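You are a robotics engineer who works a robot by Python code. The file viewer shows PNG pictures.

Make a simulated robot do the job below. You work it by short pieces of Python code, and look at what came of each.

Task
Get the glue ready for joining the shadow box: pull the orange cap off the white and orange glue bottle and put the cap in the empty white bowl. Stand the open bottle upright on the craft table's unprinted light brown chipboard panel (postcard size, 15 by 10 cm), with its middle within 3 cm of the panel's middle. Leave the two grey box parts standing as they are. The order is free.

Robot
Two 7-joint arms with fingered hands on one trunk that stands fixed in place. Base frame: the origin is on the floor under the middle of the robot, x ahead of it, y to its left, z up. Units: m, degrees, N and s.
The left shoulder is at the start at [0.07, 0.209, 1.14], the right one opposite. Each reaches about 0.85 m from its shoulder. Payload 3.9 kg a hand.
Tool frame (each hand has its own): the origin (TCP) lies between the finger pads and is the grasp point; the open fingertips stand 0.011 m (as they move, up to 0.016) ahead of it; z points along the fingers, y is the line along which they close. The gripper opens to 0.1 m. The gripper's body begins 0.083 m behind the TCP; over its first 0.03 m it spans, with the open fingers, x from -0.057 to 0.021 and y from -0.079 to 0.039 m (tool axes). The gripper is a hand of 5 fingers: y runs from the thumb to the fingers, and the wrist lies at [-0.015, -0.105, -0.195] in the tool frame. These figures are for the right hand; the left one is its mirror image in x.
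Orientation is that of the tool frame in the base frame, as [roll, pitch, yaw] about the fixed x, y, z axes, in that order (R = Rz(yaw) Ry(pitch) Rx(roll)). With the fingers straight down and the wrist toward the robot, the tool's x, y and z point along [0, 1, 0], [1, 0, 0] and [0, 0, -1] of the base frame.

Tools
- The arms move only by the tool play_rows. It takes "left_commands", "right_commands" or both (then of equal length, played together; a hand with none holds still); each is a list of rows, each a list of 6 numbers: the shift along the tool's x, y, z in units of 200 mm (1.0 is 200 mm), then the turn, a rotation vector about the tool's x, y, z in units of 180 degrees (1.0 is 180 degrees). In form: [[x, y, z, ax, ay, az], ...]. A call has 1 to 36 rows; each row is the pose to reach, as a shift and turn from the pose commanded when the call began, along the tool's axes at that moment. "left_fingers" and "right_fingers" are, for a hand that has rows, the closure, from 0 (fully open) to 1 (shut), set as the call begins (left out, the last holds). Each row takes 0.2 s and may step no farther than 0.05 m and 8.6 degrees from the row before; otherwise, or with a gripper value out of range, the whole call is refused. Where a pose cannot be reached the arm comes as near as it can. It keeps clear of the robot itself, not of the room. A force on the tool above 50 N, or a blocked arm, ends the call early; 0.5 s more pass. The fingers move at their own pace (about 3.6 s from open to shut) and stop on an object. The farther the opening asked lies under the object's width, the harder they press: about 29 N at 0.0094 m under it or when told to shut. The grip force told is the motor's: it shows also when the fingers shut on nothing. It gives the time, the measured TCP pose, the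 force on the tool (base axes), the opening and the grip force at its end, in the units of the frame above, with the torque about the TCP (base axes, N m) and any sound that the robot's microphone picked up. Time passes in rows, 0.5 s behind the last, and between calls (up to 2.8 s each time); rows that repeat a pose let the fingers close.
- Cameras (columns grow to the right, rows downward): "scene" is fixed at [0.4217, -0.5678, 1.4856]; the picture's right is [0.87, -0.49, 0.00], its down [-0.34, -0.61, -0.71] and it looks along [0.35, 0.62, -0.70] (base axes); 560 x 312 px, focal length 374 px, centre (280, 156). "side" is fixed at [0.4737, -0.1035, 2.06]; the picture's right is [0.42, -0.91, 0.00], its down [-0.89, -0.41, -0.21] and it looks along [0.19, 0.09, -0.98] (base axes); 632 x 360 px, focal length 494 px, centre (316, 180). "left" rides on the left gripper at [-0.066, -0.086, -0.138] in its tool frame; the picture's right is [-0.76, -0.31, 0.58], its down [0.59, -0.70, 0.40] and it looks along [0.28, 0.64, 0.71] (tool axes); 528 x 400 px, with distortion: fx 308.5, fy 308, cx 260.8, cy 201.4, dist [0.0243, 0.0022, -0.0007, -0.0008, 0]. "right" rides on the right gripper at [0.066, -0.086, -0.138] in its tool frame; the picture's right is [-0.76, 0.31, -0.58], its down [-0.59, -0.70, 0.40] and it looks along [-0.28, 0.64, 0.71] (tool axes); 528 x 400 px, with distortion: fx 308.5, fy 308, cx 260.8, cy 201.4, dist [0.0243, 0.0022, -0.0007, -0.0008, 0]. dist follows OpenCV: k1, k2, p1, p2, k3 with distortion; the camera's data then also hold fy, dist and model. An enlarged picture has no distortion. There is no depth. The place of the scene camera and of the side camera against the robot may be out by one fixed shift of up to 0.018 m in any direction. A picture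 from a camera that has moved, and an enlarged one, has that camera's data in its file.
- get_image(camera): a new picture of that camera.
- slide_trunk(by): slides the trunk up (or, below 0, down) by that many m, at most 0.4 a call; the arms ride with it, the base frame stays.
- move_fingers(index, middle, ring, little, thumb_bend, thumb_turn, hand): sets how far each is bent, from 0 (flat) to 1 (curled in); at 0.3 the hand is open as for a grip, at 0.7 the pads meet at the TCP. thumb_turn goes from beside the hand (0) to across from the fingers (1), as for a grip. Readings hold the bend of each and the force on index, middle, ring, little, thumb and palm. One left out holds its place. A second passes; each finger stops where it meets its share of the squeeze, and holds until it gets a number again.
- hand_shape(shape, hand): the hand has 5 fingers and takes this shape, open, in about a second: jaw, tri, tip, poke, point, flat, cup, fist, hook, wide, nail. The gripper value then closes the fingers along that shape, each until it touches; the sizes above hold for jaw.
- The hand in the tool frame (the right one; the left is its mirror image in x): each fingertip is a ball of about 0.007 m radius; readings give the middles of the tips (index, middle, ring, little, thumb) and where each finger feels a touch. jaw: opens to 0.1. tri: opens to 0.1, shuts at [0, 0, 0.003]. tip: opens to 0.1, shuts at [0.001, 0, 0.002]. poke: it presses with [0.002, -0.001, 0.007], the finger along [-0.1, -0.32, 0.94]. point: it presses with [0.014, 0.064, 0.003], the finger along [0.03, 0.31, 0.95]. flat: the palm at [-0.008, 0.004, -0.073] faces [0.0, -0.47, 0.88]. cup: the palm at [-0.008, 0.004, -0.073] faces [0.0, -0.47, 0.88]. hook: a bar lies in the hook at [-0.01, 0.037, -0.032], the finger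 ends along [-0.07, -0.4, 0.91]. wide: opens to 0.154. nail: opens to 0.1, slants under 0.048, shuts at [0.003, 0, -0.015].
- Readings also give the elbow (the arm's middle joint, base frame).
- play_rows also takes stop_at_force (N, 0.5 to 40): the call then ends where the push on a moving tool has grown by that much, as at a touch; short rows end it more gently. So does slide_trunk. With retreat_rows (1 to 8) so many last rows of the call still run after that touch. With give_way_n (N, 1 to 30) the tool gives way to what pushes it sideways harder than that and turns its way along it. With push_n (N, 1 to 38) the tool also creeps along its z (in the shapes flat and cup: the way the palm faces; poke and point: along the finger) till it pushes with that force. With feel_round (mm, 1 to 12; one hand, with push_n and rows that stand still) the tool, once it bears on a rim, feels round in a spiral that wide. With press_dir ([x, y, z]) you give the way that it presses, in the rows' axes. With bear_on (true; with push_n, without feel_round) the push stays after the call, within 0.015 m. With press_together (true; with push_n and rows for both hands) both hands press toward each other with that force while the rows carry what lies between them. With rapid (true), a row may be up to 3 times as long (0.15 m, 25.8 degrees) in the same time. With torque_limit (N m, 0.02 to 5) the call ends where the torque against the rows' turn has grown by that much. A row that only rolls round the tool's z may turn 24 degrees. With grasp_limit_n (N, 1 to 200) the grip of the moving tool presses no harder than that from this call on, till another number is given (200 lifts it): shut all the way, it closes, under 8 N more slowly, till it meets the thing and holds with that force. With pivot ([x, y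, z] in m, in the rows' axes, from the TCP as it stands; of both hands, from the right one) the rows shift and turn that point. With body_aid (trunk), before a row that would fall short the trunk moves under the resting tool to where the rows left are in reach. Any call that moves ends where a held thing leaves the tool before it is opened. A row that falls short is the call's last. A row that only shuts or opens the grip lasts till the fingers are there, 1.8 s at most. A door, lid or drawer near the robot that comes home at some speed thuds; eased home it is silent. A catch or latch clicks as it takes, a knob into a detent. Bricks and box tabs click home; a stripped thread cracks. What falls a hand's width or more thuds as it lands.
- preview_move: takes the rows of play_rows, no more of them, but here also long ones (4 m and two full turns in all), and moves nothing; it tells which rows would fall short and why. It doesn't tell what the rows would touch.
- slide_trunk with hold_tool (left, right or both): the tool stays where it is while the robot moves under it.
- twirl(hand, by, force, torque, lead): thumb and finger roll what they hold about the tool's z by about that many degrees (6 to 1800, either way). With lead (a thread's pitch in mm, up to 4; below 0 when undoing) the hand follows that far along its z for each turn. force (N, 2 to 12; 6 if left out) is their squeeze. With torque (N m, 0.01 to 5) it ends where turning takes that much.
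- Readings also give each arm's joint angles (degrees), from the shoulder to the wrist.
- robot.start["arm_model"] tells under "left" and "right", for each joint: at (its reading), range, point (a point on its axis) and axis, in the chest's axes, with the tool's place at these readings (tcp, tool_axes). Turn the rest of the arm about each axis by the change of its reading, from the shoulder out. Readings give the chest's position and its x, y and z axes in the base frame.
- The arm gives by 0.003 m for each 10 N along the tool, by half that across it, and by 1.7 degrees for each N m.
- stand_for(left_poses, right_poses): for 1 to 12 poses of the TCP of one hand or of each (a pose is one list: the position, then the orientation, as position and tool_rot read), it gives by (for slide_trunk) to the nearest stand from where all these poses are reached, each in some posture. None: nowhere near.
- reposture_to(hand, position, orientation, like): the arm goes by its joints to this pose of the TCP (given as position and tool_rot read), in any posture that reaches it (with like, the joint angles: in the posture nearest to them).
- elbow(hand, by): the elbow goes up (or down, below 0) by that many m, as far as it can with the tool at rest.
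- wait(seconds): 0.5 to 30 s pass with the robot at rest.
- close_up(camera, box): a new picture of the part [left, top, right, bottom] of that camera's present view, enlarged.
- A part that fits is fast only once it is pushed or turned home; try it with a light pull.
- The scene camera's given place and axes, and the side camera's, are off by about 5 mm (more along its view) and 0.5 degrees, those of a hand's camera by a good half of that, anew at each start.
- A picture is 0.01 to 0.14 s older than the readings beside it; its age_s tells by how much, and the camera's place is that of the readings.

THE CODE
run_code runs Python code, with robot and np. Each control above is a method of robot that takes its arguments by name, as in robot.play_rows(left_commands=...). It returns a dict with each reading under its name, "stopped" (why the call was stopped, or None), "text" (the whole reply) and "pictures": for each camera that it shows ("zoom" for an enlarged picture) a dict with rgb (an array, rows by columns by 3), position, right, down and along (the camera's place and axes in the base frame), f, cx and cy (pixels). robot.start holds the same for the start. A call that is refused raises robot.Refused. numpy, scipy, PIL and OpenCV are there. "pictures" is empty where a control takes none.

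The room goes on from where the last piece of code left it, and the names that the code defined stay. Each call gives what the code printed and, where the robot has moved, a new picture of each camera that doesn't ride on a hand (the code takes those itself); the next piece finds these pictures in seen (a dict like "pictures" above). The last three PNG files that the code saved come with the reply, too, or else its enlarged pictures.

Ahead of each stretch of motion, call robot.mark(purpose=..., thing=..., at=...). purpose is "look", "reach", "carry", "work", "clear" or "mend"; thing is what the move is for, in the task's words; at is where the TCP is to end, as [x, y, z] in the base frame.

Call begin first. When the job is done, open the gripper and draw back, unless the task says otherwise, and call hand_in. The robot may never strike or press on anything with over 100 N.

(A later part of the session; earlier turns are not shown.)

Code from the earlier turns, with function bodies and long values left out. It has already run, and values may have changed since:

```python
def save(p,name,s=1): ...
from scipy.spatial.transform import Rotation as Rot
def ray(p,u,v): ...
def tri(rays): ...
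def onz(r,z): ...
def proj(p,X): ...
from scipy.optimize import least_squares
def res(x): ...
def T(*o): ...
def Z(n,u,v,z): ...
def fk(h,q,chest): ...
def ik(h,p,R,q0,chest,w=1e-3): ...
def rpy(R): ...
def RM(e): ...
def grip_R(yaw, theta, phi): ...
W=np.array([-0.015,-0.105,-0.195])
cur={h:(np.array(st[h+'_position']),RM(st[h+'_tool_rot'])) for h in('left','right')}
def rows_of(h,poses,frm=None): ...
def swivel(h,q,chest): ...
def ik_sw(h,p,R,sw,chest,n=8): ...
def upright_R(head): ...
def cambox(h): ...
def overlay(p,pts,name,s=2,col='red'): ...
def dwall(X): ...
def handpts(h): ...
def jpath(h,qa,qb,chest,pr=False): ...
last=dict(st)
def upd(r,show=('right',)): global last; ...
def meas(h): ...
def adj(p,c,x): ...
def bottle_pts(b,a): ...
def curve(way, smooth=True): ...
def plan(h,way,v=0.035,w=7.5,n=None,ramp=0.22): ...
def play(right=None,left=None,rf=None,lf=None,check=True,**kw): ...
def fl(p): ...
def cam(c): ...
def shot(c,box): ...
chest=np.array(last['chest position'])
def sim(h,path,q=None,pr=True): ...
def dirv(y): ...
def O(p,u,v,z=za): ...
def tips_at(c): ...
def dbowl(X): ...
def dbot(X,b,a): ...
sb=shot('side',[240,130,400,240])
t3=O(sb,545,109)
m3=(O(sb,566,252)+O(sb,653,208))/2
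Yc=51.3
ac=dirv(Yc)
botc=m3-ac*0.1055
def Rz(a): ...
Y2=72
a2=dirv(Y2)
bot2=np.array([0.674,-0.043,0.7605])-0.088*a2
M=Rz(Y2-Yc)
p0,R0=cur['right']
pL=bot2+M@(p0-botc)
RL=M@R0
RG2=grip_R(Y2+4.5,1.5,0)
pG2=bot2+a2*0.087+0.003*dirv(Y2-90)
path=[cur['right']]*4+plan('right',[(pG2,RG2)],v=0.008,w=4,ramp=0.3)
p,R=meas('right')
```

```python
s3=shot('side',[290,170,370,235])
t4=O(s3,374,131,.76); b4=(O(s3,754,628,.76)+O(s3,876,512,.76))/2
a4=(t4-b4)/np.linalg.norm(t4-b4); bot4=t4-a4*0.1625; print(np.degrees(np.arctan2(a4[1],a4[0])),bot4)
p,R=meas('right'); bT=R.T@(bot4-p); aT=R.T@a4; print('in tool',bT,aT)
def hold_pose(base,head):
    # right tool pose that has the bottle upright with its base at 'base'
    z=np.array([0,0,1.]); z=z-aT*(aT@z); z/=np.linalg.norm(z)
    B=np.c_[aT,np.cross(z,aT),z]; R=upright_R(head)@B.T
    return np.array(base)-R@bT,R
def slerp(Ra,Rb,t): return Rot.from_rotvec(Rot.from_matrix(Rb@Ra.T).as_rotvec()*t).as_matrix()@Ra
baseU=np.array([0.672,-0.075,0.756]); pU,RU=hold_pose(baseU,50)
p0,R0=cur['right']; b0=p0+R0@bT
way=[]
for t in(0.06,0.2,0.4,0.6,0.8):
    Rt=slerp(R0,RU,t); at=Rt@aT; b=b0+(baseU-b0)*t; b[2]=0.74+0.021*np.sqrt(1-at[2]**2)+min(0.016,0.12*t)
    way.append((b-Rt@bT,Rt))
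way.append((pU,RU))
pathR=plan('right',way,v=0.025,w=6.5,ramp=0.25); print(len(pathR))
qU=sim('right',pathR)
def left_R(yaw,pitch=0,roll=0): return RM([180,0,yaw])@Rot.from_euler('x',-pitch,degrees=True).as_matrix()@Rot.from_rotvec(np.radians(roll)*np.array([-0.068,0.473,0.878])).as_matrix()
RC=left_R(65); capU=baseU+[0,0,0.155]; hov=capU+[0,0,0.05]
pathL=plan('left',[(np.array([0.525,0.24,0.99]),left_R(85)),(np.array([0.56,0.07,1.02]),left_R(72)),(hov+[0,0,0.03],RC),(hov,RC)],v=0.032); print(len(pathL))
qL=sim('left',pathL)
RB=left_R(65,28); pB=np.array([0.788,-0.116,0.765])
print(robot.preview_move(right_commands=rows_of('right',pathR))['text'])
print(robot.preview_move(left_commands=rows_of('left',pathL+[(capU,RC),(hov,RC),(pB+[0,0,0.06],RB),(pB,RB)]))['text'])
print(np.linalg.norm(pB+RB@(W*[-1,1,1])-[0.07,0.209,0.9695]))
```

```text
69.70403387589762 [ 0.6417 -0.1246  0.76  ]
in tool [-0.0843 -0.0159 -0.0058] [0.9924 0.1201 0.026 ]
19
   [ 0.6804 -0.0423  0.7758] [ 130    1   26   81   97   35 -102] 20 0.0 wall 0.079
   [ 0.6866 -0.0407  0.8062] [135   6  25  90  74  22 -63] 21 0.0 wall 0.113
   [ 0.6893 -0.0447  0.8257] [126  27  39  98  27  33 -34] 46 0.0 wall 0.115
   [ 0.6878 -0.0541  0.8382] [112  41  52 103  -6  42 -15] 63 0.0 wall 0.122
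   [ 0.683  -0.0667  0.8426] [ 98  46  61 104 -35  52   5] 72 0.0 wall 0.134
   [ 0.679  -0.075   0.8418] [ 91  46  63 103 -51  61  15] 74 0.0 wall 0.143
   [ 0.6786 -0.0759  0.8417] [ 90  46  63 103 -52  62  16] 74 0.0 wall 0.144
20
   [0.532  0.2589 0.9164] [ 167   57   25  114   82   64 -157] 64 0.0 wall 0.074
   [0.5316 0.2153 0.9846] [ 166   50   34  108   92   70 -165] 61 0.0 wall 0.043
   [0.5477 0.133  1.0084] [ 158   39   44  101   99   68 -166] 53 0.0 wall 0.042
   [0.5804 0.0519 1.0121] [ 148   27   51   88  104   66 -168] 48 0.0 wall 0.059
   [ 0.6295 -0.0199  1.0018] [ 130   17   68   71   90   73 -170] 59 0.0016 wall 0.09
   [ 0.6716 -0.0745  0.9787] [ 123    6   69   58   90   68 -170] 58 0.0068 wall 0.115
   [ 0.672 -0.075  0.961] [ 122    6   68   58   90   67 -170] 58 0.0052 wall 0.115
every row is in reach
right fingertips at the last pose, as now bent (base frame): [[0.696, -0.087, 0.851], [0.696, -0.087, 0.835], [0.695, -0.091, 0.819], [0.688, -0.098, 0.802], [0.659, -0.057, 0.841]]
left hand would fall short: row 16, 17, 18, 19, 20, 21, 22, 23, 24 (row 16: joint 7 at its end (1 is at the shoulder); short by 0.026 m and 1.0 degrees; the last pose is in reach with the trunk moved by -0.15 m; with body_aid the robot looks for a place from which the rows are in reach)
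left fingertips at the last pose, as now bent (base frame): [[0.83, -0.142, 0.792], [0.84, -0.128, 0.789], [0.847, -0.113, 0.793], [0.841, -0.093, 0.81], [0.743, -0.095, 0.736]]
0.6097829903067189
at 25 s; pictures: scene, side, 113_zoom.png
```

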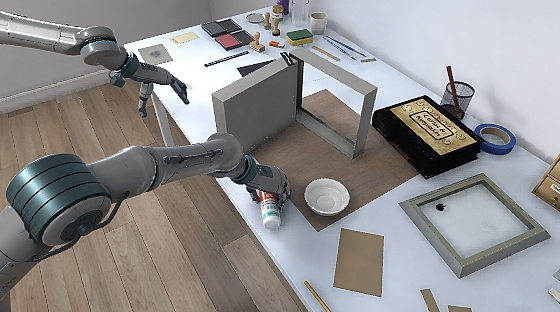

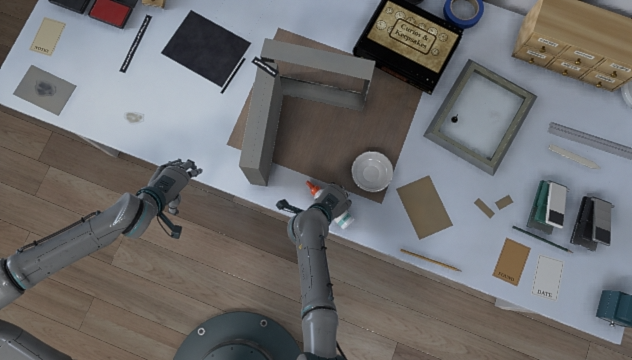

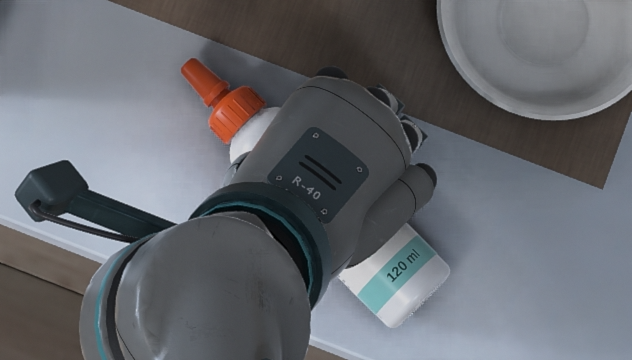

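```python
for name,p,R in [('cap65',capU,left_R(65)),('cap45',capU,left_R(45)),('cap30',capU,left_R(30)),('cap85',capU,left_R(85)),('cap60 p15',capU,left_R(60,15)),('bowl',pB,left_R(65,28)),('bowl r+30',pB,left_R(65,28,30)),('bowl r-30',pB,left_R(65,28,-30)),('bowl r-60',pB,left_R(65,28,-60))]:
    for sw in(20,50,80):
        print(name,sw,[np.round(q).astype(int).tolist() for q in ik_sw('left',p,R,sw,chest,7)])
```

```text
cap65 20 [[133, -7, 33, 58, -14, -49, 24]]
cap65 50 [[122, 3, 59, 58, -46, -60, 40]]
cap65 80 [[107, 8, 86, 58, -70, -76, 49]]
cap45 20 [[129, -7, 31, 51, 8, -54, -9]]
cap45 50 [[120, 3, 57, 51, -27, -60, 7]]
cap45 80 [[107, 8, 85, 51, -55, -72, 19], [107, 8, 85, 51, 85, 72, 159]]
cap30 20 [[124, -8, 29, 40, 23, -66, -26]]
cap30 50 [[116, 0, 56, 40, -10, -69, -14], [116, 0, 56, 40, 132, 69, 128]]
cap30 80 [[106, 4, 84, 40, -40, -77, -4], [106, 4, 85, 40, 97, 77, 133]]
cap85 20 [[133, -10, 36, 57, 120, 57, -153], [133, -10, 36, 57, -29, -57, 58]]
cap85 50 [[122, 0, 61, 57, 84, 71, -149], [122, 0, 61, 57, -56, -71, 70]]
cap85 80 [[107, 4, 87, 57, 51, 87, -155], [107, 4, 87, 57, -78, -87, 76]]
cap60 p15 20 [[140, -1, 32, 77, -29, -19, 20], [140, -1, 32, 77, 141, 19, -170]]
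cap60 p15 50 [[126, 13, 56, 77, -71, -36, 47]]
cap60 p15 80 [[106, 20, 85, 77, -89, -57, 52], [106, 20, 85, 77, 61, 57, -158]]
bowl 20 [[102, -15, 24, 39, 75, 5, -98]]
bowl 50 [[96, -7, 50, 39, -109, -15, 68], [96, -7, 50, 39, 64, 15, -120]]
bowl 80 [[86, -2, 78, 39, -120, -24, 54], [86, -2, 78, 39, 48, 24, -138]]
bowl r+30 20 [[102, -15, 24, 39, -88, 1, 38]]
bowl r+30 50 [[96, -7, 50, 39, -100, -9, 27], [96, -7, 50, 39, 75, 10, -158]]
bowl r+30 80 [[86, -2, 78, 39, -112, -19, 15]]
bowl r-30 20 [[102, -15, 24, 39, 92, 10, -87], [102, -15, 24, 39, -83, -10, 97]]
bowl r-30 50 [[96, -7, 50, 39, 66, 20, -95], [96, -7, 50, 39, -104, -20, 95]]
bowl r-30 80 [[86, -2, 78, 39, 46, 30, -109], [86, -2, 78, 39, -119, -30, 86]]
bowl r-60 20 [[102, -15, 24, 39, 107, 15, -75], [102, -15, 24, 39, -66, -14, 112]]
bowl r-60 50 [[96, -7, 50, 39, 73, 25, -75], [96, -7, 50, 39, -94, -25, 118]]
bowl r-60 80 [[86, -2, 78, 39, -113, -35, 113], [86, -2, 78, 39, 49, 35, -85]]
at 25 s; pictures: none, as the robot has not moved
```

```python
baseU=np.array([0.668,-0.068,0.756]); pU,RU=hold_pose(baseU,52)
way=[]
for t in(0.06,0.2,0.4,0.6,0.8):
    Rt=slerp(R0,RU,t); at=Rt@aT; b=b0+(baseU-b0)*t; b[2]=0.74+0.021*np.sqrt(1-at[2]**2)+min(0.016,0.12*t)
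    way.append((b-Rt@bT,Rt))
way.append((pU,RU))
pathR=plan('right',way,v=0.025,w=6.5,ramp=0.25)
RC=left_R(88); capU=baseU+[0,0,0.155]; hov=capU+[0,0,0.042]
pathL=plan('left',[(np.array([0.522,0.245,0.99]),left_R(90)),(np.array([0.555,0.08,1.015]),left_R(90)),(hov+[-0.01,0.012,0.035],RC),(hov,RC)],v=0.032,n=len(pathR)+2,ramp=0.25)
pathR2=pathR+[pathR[-1]]*2
qL=sim('left',pathL)
from scipy.spatial.distance import cdist
def body(h,p,R): return np.vstack([handpts(h),[W*([1,1,1] if h=='right' else [-1,1,1])]])@R.T+p
print([round(cdist(body('left',*a),body('right',*b)).min(),3) for a,b in zip(pathL,pathR2)])
print(robot.preview_move(right_commands=rows_of('right',pathR2),left_commands=rows_of('left',pathL))['text'])
for roll in(-20,-40):
    RB=left_R(65,28,roll)
    print(RB,robot.preview_move(left_commands=rows_of('left',pathL+[(capU,RC),(hov,RC),(pB+[0,0,0.06],RB),(pB,RB)]))['text'])
```

```text
[0.5317 0.2617 0.9109] [ 167   57   24  115   81   64 -154] 64 0.0 wall 0.079
   [0.5275 0.2303 0.9772] [ 167   52   33  110   86   72 -158] 62 0.0 wall 0.055
   [0.5407 0.1521 1.004 ] [ 161   39   42  104   92   73 -152] 51 0.0 wall 0.043
   [0.5689 0.0727 1.0083] [ 153   25   48   93   95   72 -148] 43 0.0 wall 0.041
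   [0.6142 0.0019 0.9994] [ 143   12   52   76   97   72 -149] 39 0.0 wall 0.075
   [ 0.658  -0.0556  0.9786] [ 133   -1   53   57   98   74 -153] 38 0.0 wall 0.12
   [ 0.668 -0.068  0.953] [ 129   -4   52   54   98   72 -152] 38 0.0 wall 0.134
[np.float64(0.177), np.float64(0.179), np.float64(0.183), np.float64(0.187), np.float64(0.19), np.float64(0.184), np.float64(0.175), np.float64(0.163), np.float64(0.149), np.float64(0.135), np.float64(0.125), np.float64(0.112), np.float64(0.101), np.float64(0.096), np.float64(0.09), np.float64(0.088), np.float64(0.089), np.float64(0.091), np.float64(0.083), np.float64(0.073), np.float64(0.068)]
every row is in reach
left fingertips at the last pose, as now bent (base frame): [[0.723, -0.076, 0.954], [0.726, -0.059, 0.95], [0.727, -0.042, 0.954], [0.724, -0.027, 0.975], [0.61, -0.066, 0.951]]
right fingertips at the last pose, as now bent (base frame): [[0.692, -0.079, 0.851], [0.693, -0.079, 0.835], [0.692, -0.083, 0.819], [0.685, -0.091, 0.802], [0.655, -0.051, 0.841]]
[[ 0.2227  0.9094  0.3512]
 [ 0.9333 -0.0949 -0.3462]
 [-0.2816  0.4049 -0.8699]] left hand would fall short: row 16, 17, 18, 19, 20, 21, 22, 23, 24, 25 (row 16: the arm would meet the other arm; short by 0.018 m and 0.0 degrees; the last pose is in reach with the trunk moved by -0.15 m; with body_aid the robot looks for a place from which the rows are in reach)
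left fingertips at the last pose, as now bent (base frame): [[0.837, -0.127, 0.79], [0.844, -0.113, 0.782], [0.847, -0.096, 0.781], [0.84, -0.074, 0.794], [0.737, -0.112, 0.74]]
[[-0.01    0.9503  0.3111]
 [ 0.8513  0.1713 -0.496 ]
 [-0.5246  0.2599 -0.8107]] left hand would fall short: row 16, 17, 18, 19, 20, 21, 22, 23, 24, 25 (row 16: the arm would meet the other arm; short by 0.018 m and 0.0 degrees; the last pose is in reach with the trunk moved by -0.15 m; with body_aid the robot looks for a place from which the rows are in reach)
left fingertips at the last pose, as now bent (base frame): [[0.841, -0.112, 0.783], [0.844, -0.099, 0.771], [0.843, -0.083, 0.766], [0.833, -0.06, 0.774], [0.734, -0.128, 0.748]]
at 25 s; pictures: scene, side
```

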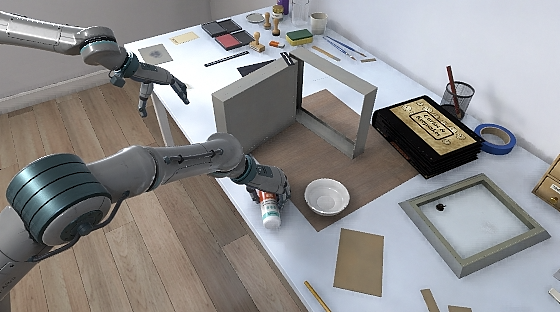

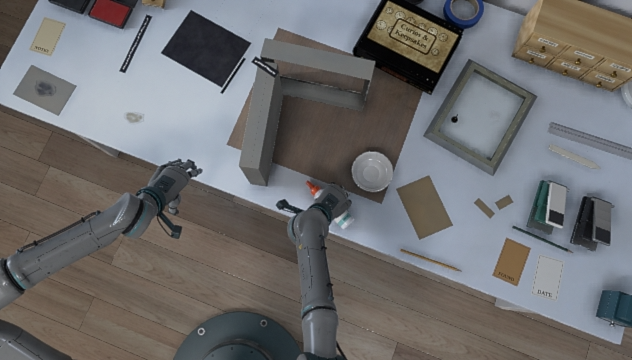

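```python
pP,RP=hold_pose([0.770,-0.287,0.742],40); RB=left_R(65,28,-30)
print(robot.preview_move(right_commands=rows_of('right',pathR2+[(pU,RU),(pU,RU),(pP+[0,0,0.03],RP),(pP,RP)]),left_commands=rows_of('left',pathL+[(capU,RC),(hov,RC),(pB+[0,0,0.06],RB),(pB,RB)]))['text'])
robot.mark(purpose='reach',thing='orange cap',at=fl(capU))
r=robot.hand_shape(shape='tri',hand='left'); upd(r,('left',))
robot.mark(purpose='carry',thing='glue bottle',at=fl(pU))
r=play(right=pathR2,left=pathL,lf=0.6)
def tipsW(h):
    p,R=meas(h); return np.array(last[h+'_fingertips'])@R.T+p
def model():
    p,R=meas('right'); return np.vstack([bottle_pts(p+R@bT,R@aT),tipsW('left'),tipsW('right')])
overlay(cam('right'),model(),'a.png')
overlay(cam('left'),model(),'b.png')
overlay(shot('scene',[200,70,330,210]),model(),'c.png')
```

```text
every row is in reach
left fingertips at the last pose, as now bent (base frame): [[0.839, -0.119, 0.787], [0.844, -0.106, 0.777], [0.846, -0.089, 0.774], [0.837, -0.066, 0.784], [0.735, -0.12, 0.743]]
right fingertips at the last pose, as now bent (base frame): [[0.792, -0.303, 0.837], [0.792, -0.303, 0.821], [0.791, -0.306, 0.805], [0.782, -0.313, 0.789], [0.761, -0.267, 0.828]]
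t 25.5 stopped None chest [0.0006, -0.0002, 0.9695]
   left position [0.5351, 0.2685, 0.8808]
   left tool_rot [180.0, 0.0, 90.0]
   left wrist_force [0.6, -0.3, -0.2]
   left torque [0.02, 0.0, 0.0]
   left grip_width 0.0999
   left finger_force 0.1
   left finger forces [0.0, 0.0, 0.0, 0.0, 0.0, 0.0]
   left bend [0.31, 0.3, 0.92, 0.9, 0.29, 0.98]
   left fingertips [[-0.0088, 0.0543, -0.0007], [0.009, 0.0571, 0.0038], [0.0254, -0.0152, -0.0377], [0.036, -0.0135, -0.0402], [0.0006, -0.058, 0.0033]]
   left joint angles [164.6, 58.7, 22.3, 116.2, 77.3, 60.4, -151.3]
   left elbow [0.1401, 0.4503, 1.1139]
  * right_touch [[0.0058, 0.0164, -0.0018], [-0.0102, 0.0146, 0.0027], [-0.027, 0.0129, -0.0007], [-0.0427, 0.011, -0.0099], [0.0001, -0.0241, 0.0008]]
t 30.1 stopped None chest [0.0007, -0.0003, 0.9694]
   right position [0.6762, -0.069, 0.8423]
   right tool_rot [80.0, -82.6, 152.1]
   right wrist_force [-0.4, -0.1, -1.2]
   right torque [0.01, -0.02, 0.0]
   right grip_width 0.0261
   right finger_force 18.8
   right finger forces [10.9, 4.2, 2.1, 1.7, 18.4, 0.1]
   right bend [0.6, 0.61, 0.62, 0.64, 0.55, 1.0]
   right fingertips [[0.006, 0.0179, 0.0042], [-0.0118, 0.0186, 0.0042], [-0.0286, 0.0178, -0.0002], [-0.0431, 0.0171, -0.0111], [-0.0006, -0.0288, 0.0028]]
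   right joint angles [91.7, 46.1, 61.9, 102.9, -53.0, 60.7, 18.6]
   right elbow [0.2893, -0.3993, 0.9604]
   left position [0.6694, -0.0677, 0.9534]
   left tool_rot [-179.9, 0.1, 88.2]
   left wrist_force [-0.1, -0.4, -0.5]
   left torque [0.01, -0.02, -0.02]
   left grip_width 0.0389
   left finger_force 0.1
   left finger forces [0.1, 0.1, 0.0, 0.0, 0.0, 0.1]
   left bend [0.54, 0.54, 0.93, 0.96, 0.54, 1.0]
   left fingertips [[-0.0079, 0.0268, 0.0037], [0.0091, 0.0264, 0.0044], [0.0237, -0.0166, -0.0406], [0.0323, -0.0158, -0.0492], [-0.0002, -0.0285, 0.0037]]
   left joint angles [125.3, -1.4, 60.3, 53.4, 86.8, 76.2, -151.8]
   left elbow [0.3108, 0.1774, 1.124]
  * right_touch [[0.0073, 0.0162, -0.0006], [-0.0103, 0.0129, 0.0032], [-0.027, 0.0131, -0.0006], [-0.0421, 0.0104, -0.0078], [-0.0012, -0.0244, 0.0013]]
  * left joints allow a turn about the tool's z of [20.0, -30.0]
  * right joints allow a turn about the tool's z of [70.0, -320.0]
at 30 s; pictures: scene, side, a.png, b.png, c.png
```

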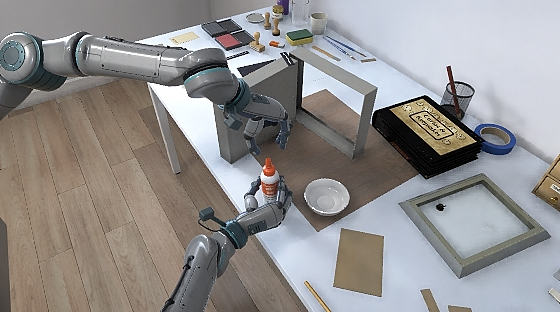

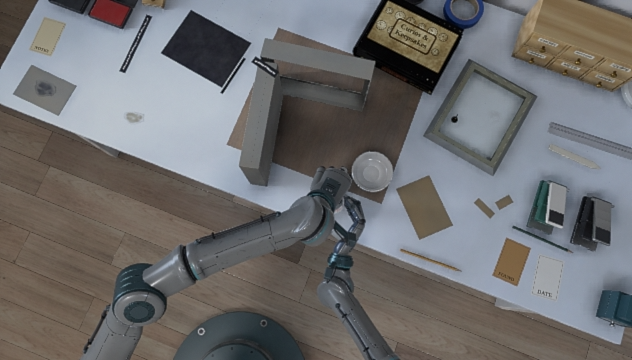

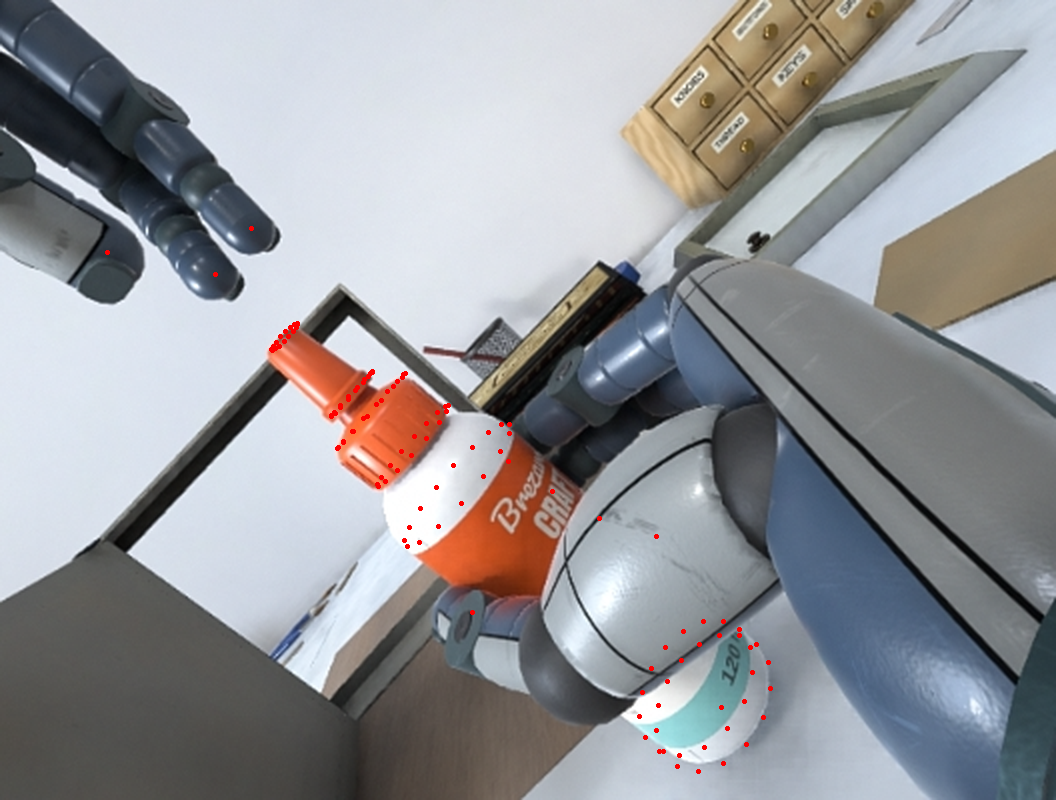

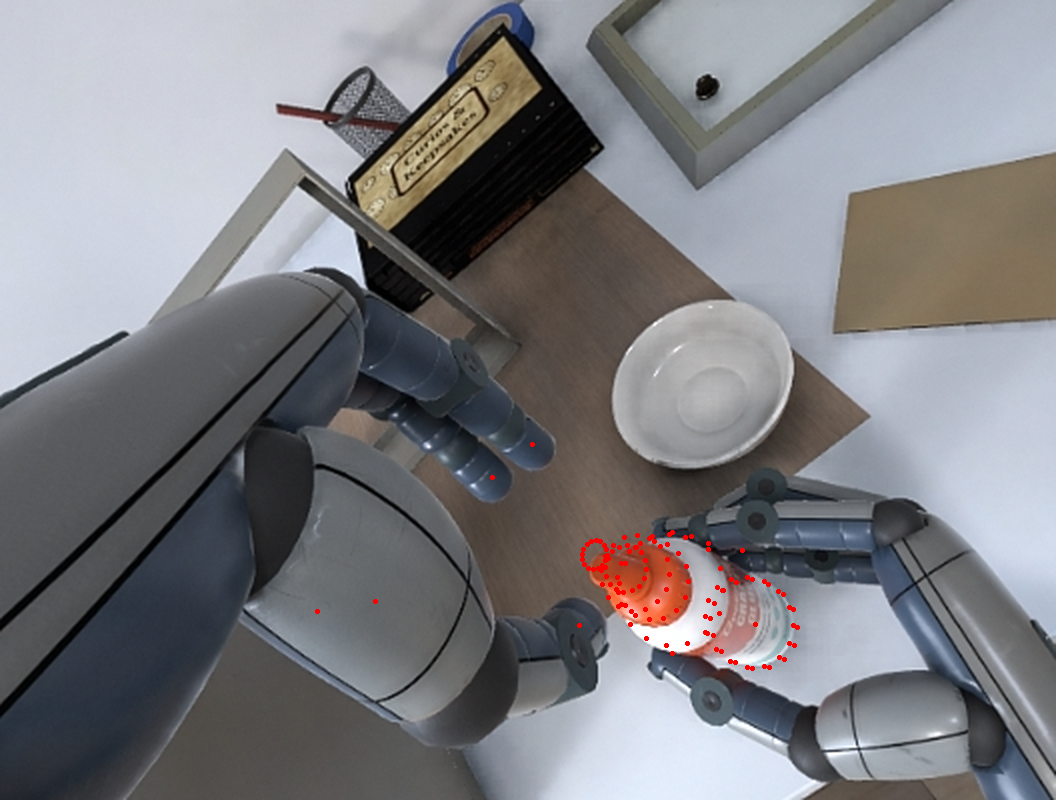

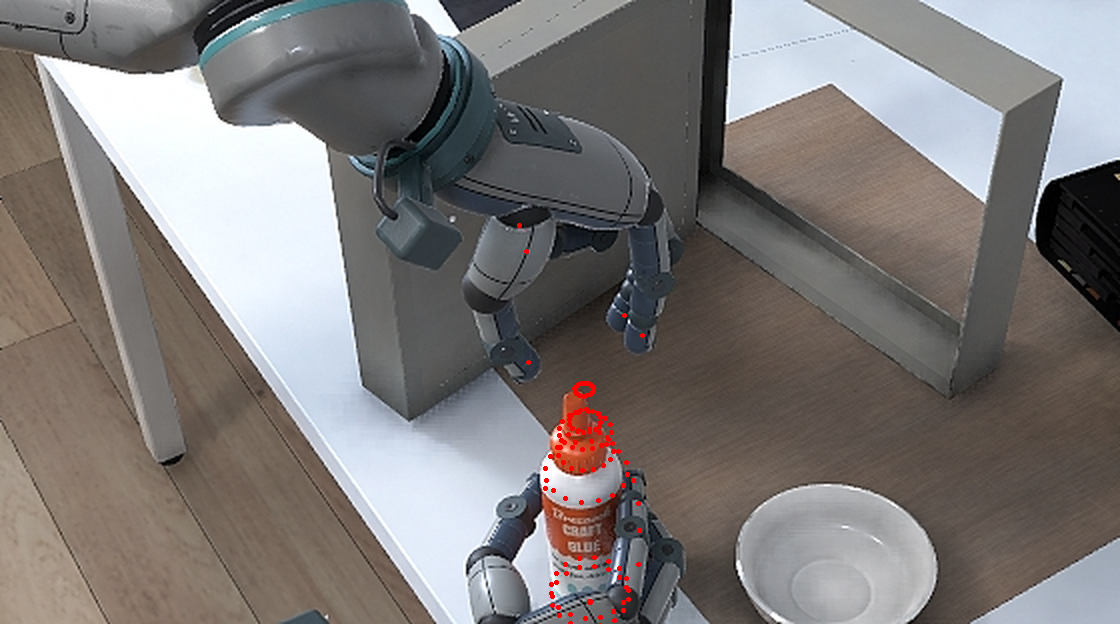

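```python
r5=shot('right',[20,80,400,395]); l5=shot('left',[220,195,420,350]); c5=shot('scene',[245,135,295,205])
save(r5,'a.png',2); save(l5,'b.png',2); save(c5,'c.png',2)
```

```text
at 30 s; pictures: a.png, b.png, c.png
```

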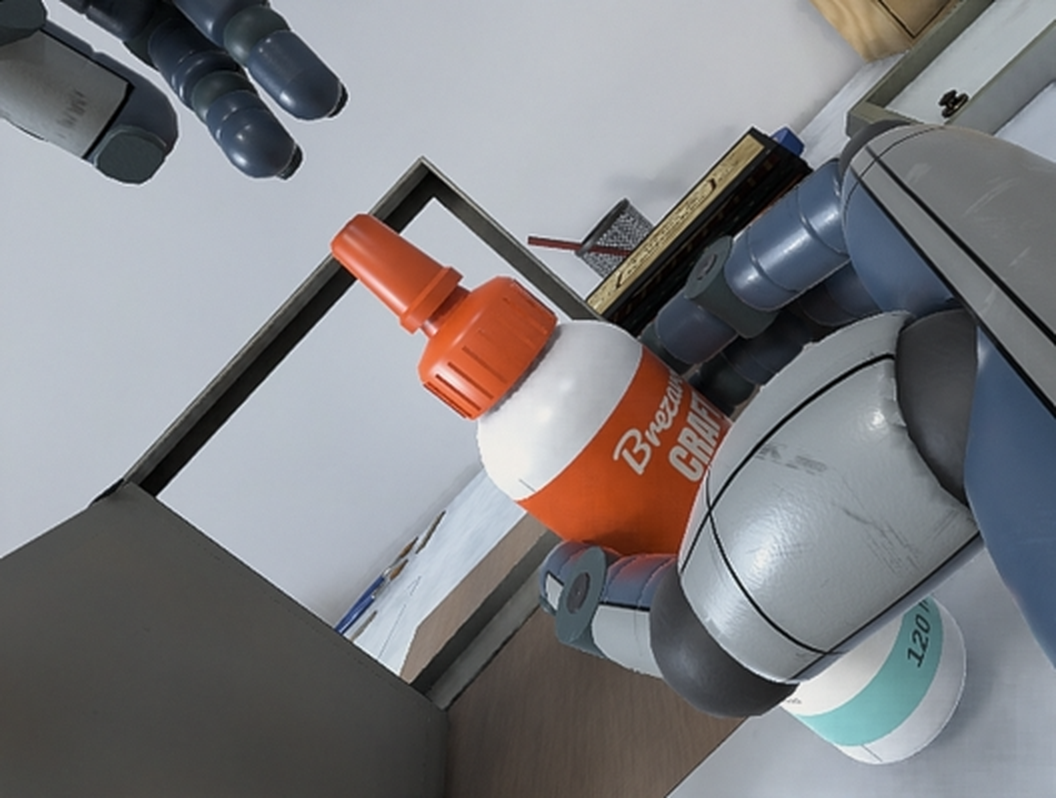

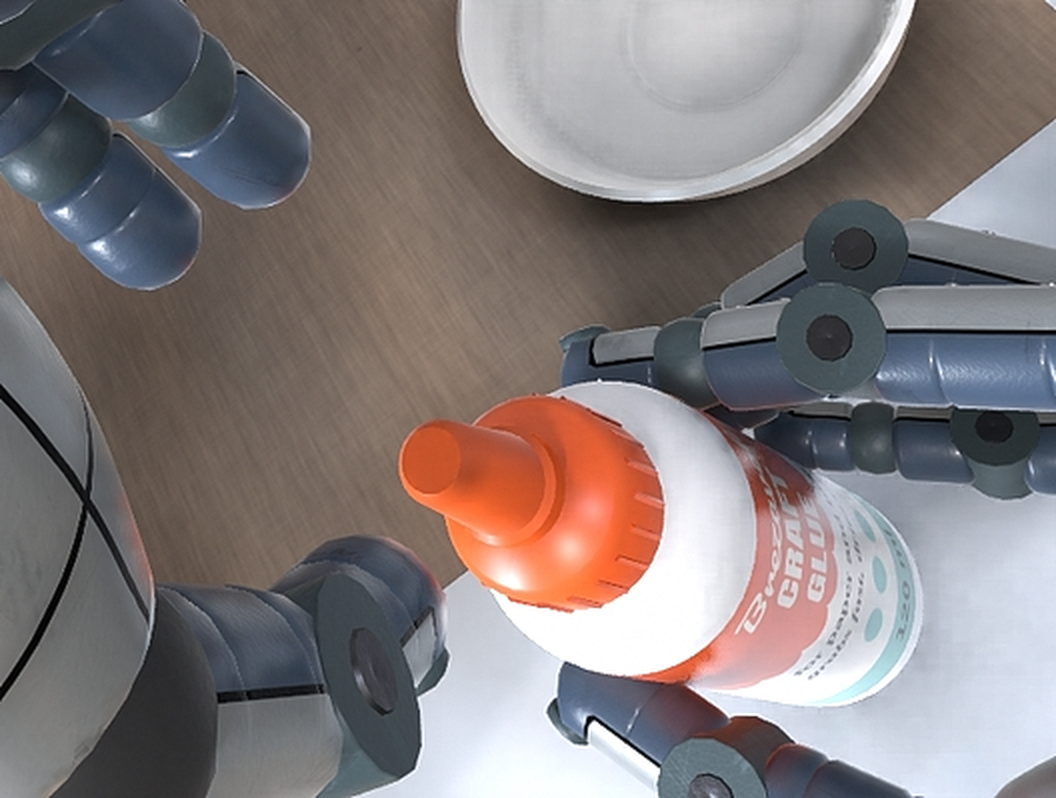

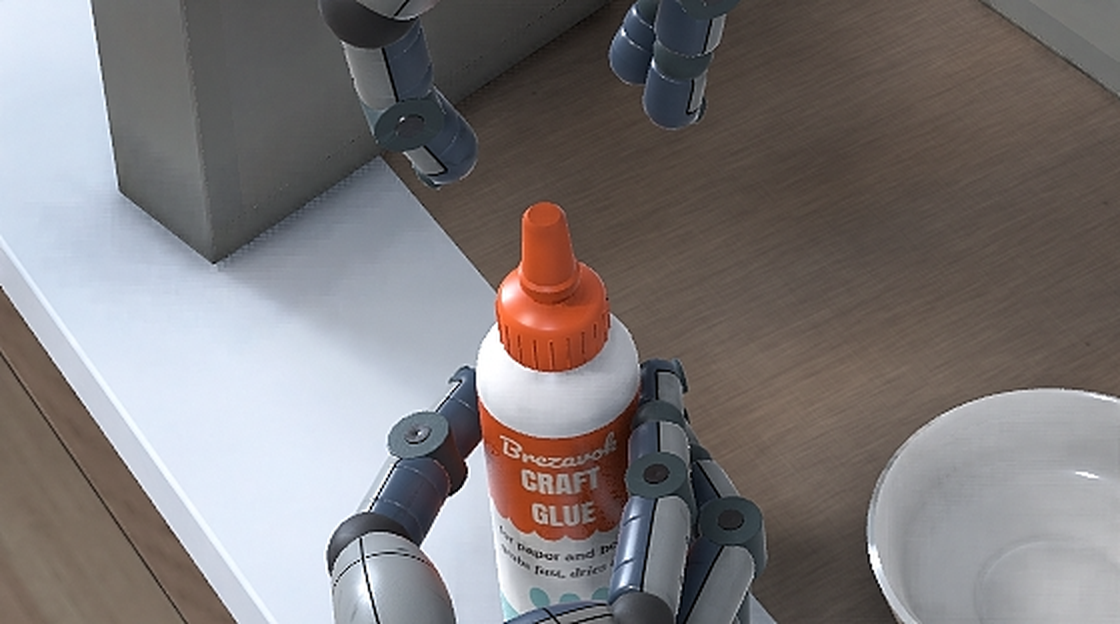

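```python
def R2(p,u,v): return ray(p,u/2,v/2)
top,e=tri([R2(r5,345,229),R2(l5,430,459),R2(c5,544,214)]); print('top',top,e)
TL=tipsW('left')
for i,o in((0,[(308,87),(255,153),(672,102)]),(1,[(262,147),(147,235),(635,59)]),(4,[(136,122),(372,602),(449,156)])):
    X,e=tri([R2(p,*uv) for p,uv in zip((r5,l5,c5),o)]); print(i,X,e,X-TL[i])
def fit_axis(top,sil,a0=(0,0,1)):
    def f(x):
        a=np.array([x[3],x[4],1]);a/=np.linalg.norm(a); r=list((x[:3]-top)*2)
        for o,d in sil:
            n=np.cross(d,a);n/=np.linalg.norm(n); r.append(abs((o-x[:3])@n)-x[5])
        return np.array(r)*1000
    s=least_squares(f,np.r_[top,0,0,0.0205]); a=np.r_[s.x[3:5],1]; a/=np.linalg.norm(a)
    print('res',np.round(s.fun,1),'r',s.x[5]); return s.x[:3],a
sil=[R2(r5,*uv) for uv in[(641,345),(727,414),(517,501),(562,539),(782,708),(838,750),(935,600)]]+[R2(l5,*uv) for uv in[(860,497),(650,682),(800,705)]]+[R2(c5,*uv) for uv in[(478,390),(503,620),(639,385)]]
top,aW=fit_axis(top,sil); print(top,aW,np.degrees(np.arccos(aW[2])))
p,R=meas('right'); print(R.T@(top-0.1625*aW-p),R.T@aW,bT,aT)
```

```text
top [ 0.664  -0.0682  0.9189] [0.0003, 0.0008, 0.001]
0 [ 0.6937 -0.0767  0.9492] [0.0002, 0.0009, 0.001] [-0.0022 -0.0003 -0.0005]
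1 [ 0.6939 -0.0594  0.9489] [0.0, 0.0011, 0.0011] [-0.0022  0.0001 -0.    ]
4 [ 0.6406 -0.0673  0.9487] [0.0003, 0.0013, 0.0014] [-0.0003 -0.0003 -0.001 ]
res [-0.1  0.  -0.  -0.3  0.6 -0.2  0.3  0.2 -0.1 -0.2  0.1  0.  -0.3  0.1
  0.  -0.3] r 0.020410432276738215
[ 0.6639 -0.0682  0.9189] [-0.0391  0.0113  0.9992] 2.331573903883103
[-0.0844 -0.0149 -0.0064] [0.996  0.0893 0.0074] [-0.0843 -0.0159 -0.0058] [0.9924 0.1201 0.026 ]
at 30 s; pictures: none, as the robot has not moved
```

```python
def align(R,zdir):
    z=R[:,2]; c=np.cross(z,zdir); return Rot.from_rotvec(c/np.linalg.norm(c)*np.arcsin(np.linalg.norm(c))).as_matrix()@R
RC2=align(RC,-aW)
tgt=top+[0.0010,-0.0002,0.0005]-aW*0.008
pC=cur['left'][0]+(tgt-meas('left')[0]); print(pC)
robot.mark(purpose='reach',thing='orange cap',at=fl(pC))
r=play(left=plan('left',[(pC+aW*0.02,RC2),(pC,RC2)],v=0.012,ramp=0.3),lf=0.76)
save(shot('right',[70,100,270,270]),'a.png',2); save(shot('left',[200,180,400,335]),'b.png',2); save(shot('scene',[245,135,295,205]),'c.png',2)
```

```text
[ 0.6638 -0.0688  0.911 ]
t 31.8 stopped None chest [0.0007, -0.0002, 0.9694]
   left position [0.6644, -0.069, 0.912]
   left tool_rot [178.1, 0.7, 88.1]
   left wrist_force [-1.1, 0.0, -0.3]
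   left torque [0.0, -0.01, 0.01]
   left grip_width 0.0211
   left finger_force 0.0
   left finger forces [0.0, 0.1, 0.0, 0.1, 0.0, 0.0]
   left bend [0.58, 0.61, 0.94, 0.96, 0.61, 1.0]
   left fingertips [[-0.0085, 0.0188, 0.0043], [0.0082, 0.019, 0.0039], [0.0224, -0.0168, -0.0406], [0.0331, -0.0154, -0.0474], [-0.0007, -0.019, 0.0027]]
   left joint angles [124.4, 2.0, 59.0, 63.5, 82.7, 68.9, -140.6]
   left elbow [0.319, 0.1929, 1.1196]
  * right_touch [[0.007, 0.0163, -0.0014], [-0.0107, 0.0131, 0.0034], [-0.0272, 0.0126, -0.0009], [-0.0417, 0.0118, -0.0087], [-0.0012, -0.0248, 0.0007]]
  * left joints allow a turn about the tool's z of [20.0, -40.0]
at 32 s; pictures: scene, side, a.png, b.png, c.png
```

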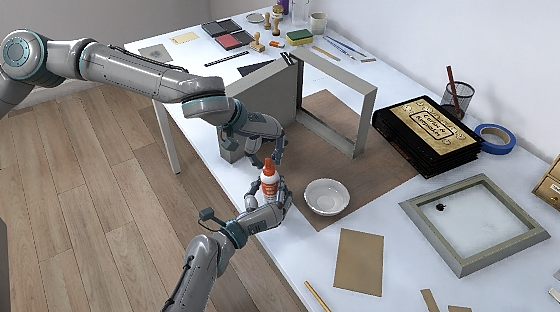

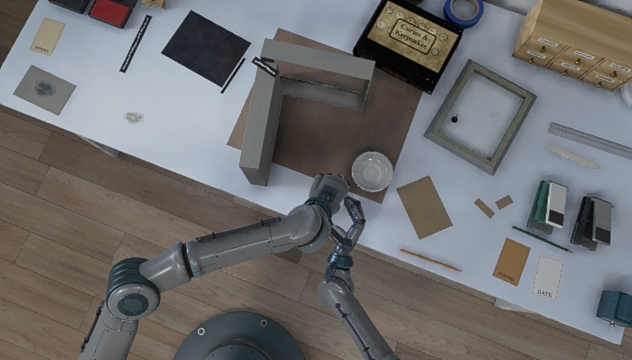

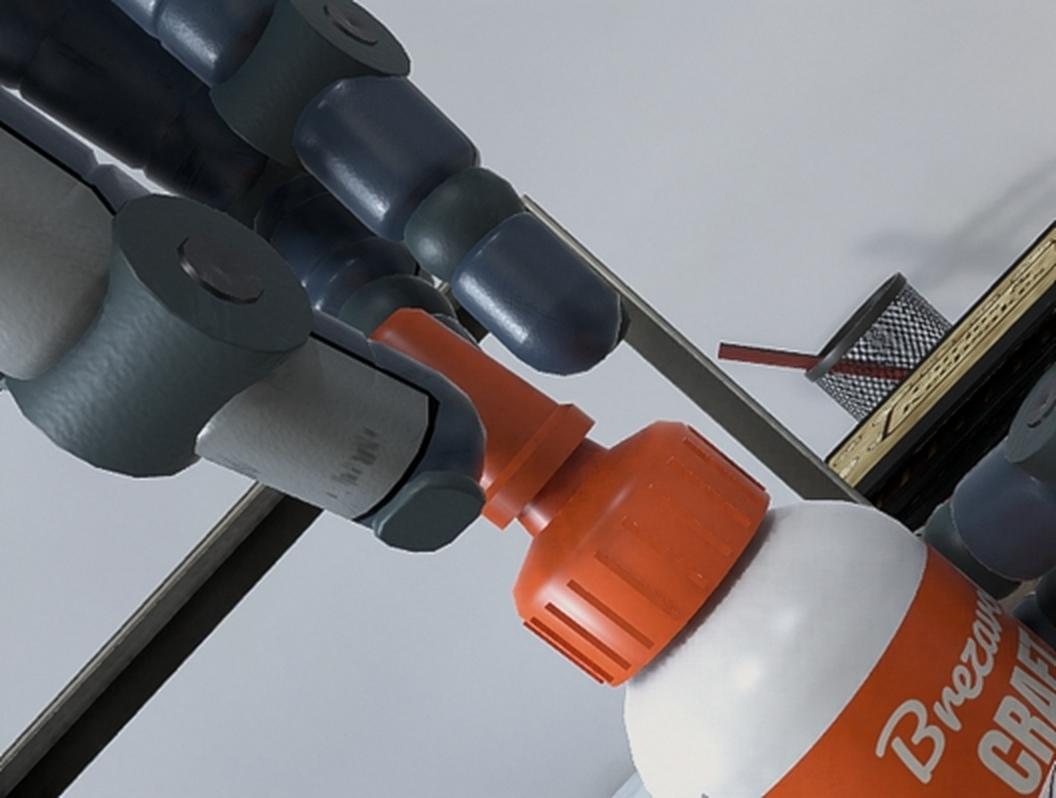

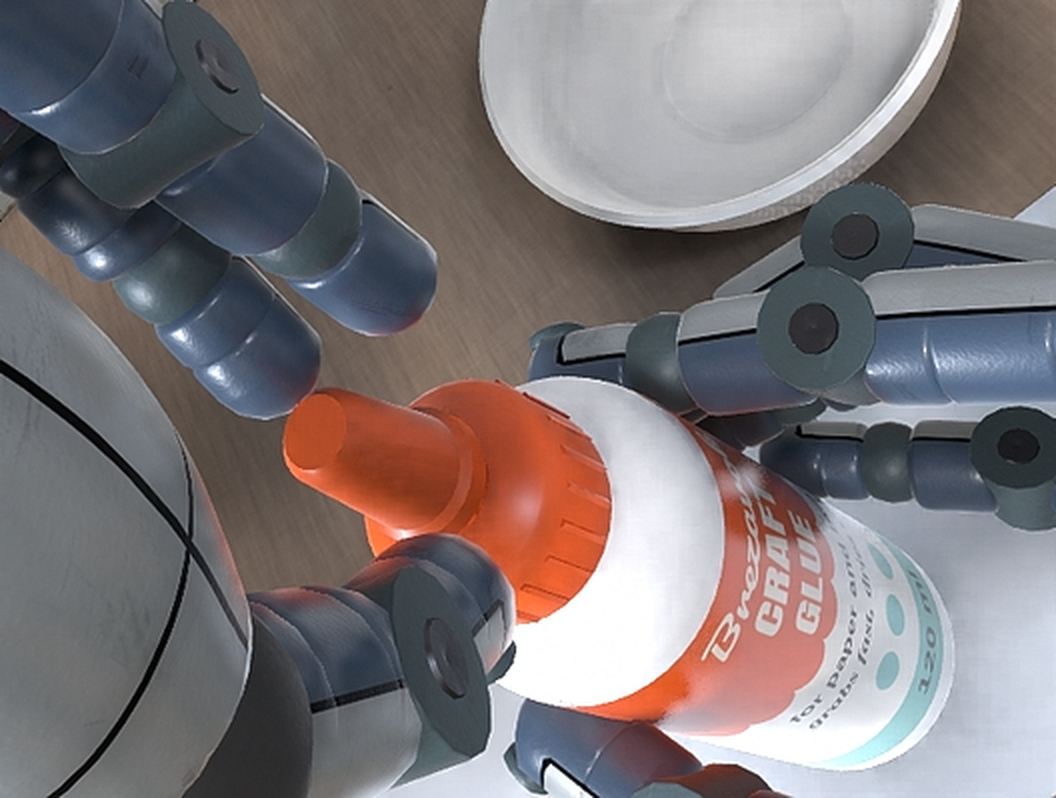

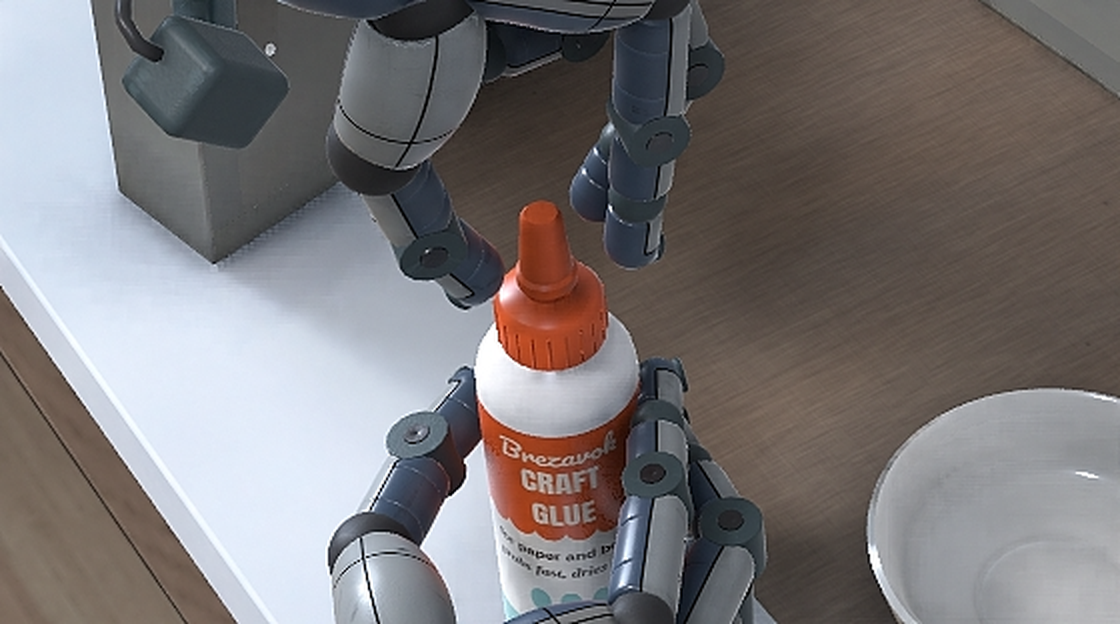

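```python
r=play(left=[cur['left']],lf=1.0,grasp_limit_n=18,check=False); upd(r,('right',))
save(shot('right',[70,100,270,270]),'a.png',2); save(shot('left',[200,180,400,335]),'b.png',2); save(shot('scene',[245,135,295,205]),'c.png',2)
```

```text
t 33.5 stopped None chest [0.0006, -0.0002, 0.9694]
   left position [0.6642, -0.0691, 0.912]
   left tool_rot [178.0, 0.7, 88.0]
   left wrist_force [-0.3, 0.0, -0.8]
   left torque [-0.03, -0.02, -0.02]
   left grip_width 0.0052
   left finger_force 13.5
   left finger forces [5.6, 3.7, 0.0, 0.0, 9.5, 0.1]
   left bend [0.69, 0.71, 0.97, 1.0, 0.67, 1.0]
   left fingertips [[-0.0087, 0.008, 0.0019], [0.0105, 0.0057, 0.0021], [0.0234, -0.0193, -0.0471], [0.0313, -0.0181, -0.0554], [0.0001, -0.0105, 0.0019]]
   left joint angles [124.4, 2.0, 59.1, 63.6, 82.7, 68.9, -140.6]
   left elbow [0.319, 0.1929, 1.1196]
  * left_mean force [-0.1, 0.22, 0.09]
  * left_touch [[-0.0049, 0.0047, 0.0031], [0.0055, 0.0049, 0.0028], None, None, [-0.001, -0.0048, 0.0027]]
  * right_mean force [0.12, -0.19, -1.14]
  * right_touch [[0.0071, 0.0169, -0.0017], [-0.0113, 0.0133, 0.0035], [-0.027, 0.0128, -0.0011], [-0.0422, 0.0115, -0.0094], [0.0001, -0.0251, 0.0012]]
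  * left joints allow a turn about the tool's z of [20.0, -40.0]
t 33.5 stopped None chest [0.0006, -0.0002, 0.9694]
   right position [0.6763, -0.0691, 0.8425]
   right tool_rot [78.6, -82.6, 153.5]
   right wrist_force [1.0, -0.5, -1.4]
   right torque [0.05, 0.03, 0.02]
   right grip_width 0.0258
   right finger_force 17.2
   right finger forces [10.2, 3.4, 1.0, 1.4, 15.3, 0.1]
   right bend [0.58, 0.61, 0.61, 0.64, 0.55, 1.0]
   right fingertips [[0.0065, 0.0197, 0.0041], [-0.0118, 0.0186, 0.0042], [-0.0279, 0.0184, -0.0006], [-0.0424, 0.015, -0.0108], [-0.0006, -0.0288, 0.0028]]
   right joint angles [91.8, 46.2, 61.9, 102.9, -52.9, 60.7, 18.6]
   right elbow [0.2893, -0.3993, 0.9604]
  * left_mean force [-0.1, 0.22, 0.09]
  * left_touch [[-0.0049, 0.0047, 0.0031], [0.0055, 0.0049, 0.0028], None, None, [-0.001, -0.0048, 0.0027]]
  * right_mean force [0.12, -0.19, -1.14]
  * right_touch [[0.0071, 0.0169, -0.0017], [-0.0113, 0.0133, 0.0035], [-0.027, 0.0128, -0.0011], [-0.0422, 0.0115, -0.0094], [0.0001, -0.0251, 0.0012]]
  * left joints allow a turn about the tool's z of [20.0, -40.0]
at 33 s; pictures: scene, side, a.png, b.png, c.png
```

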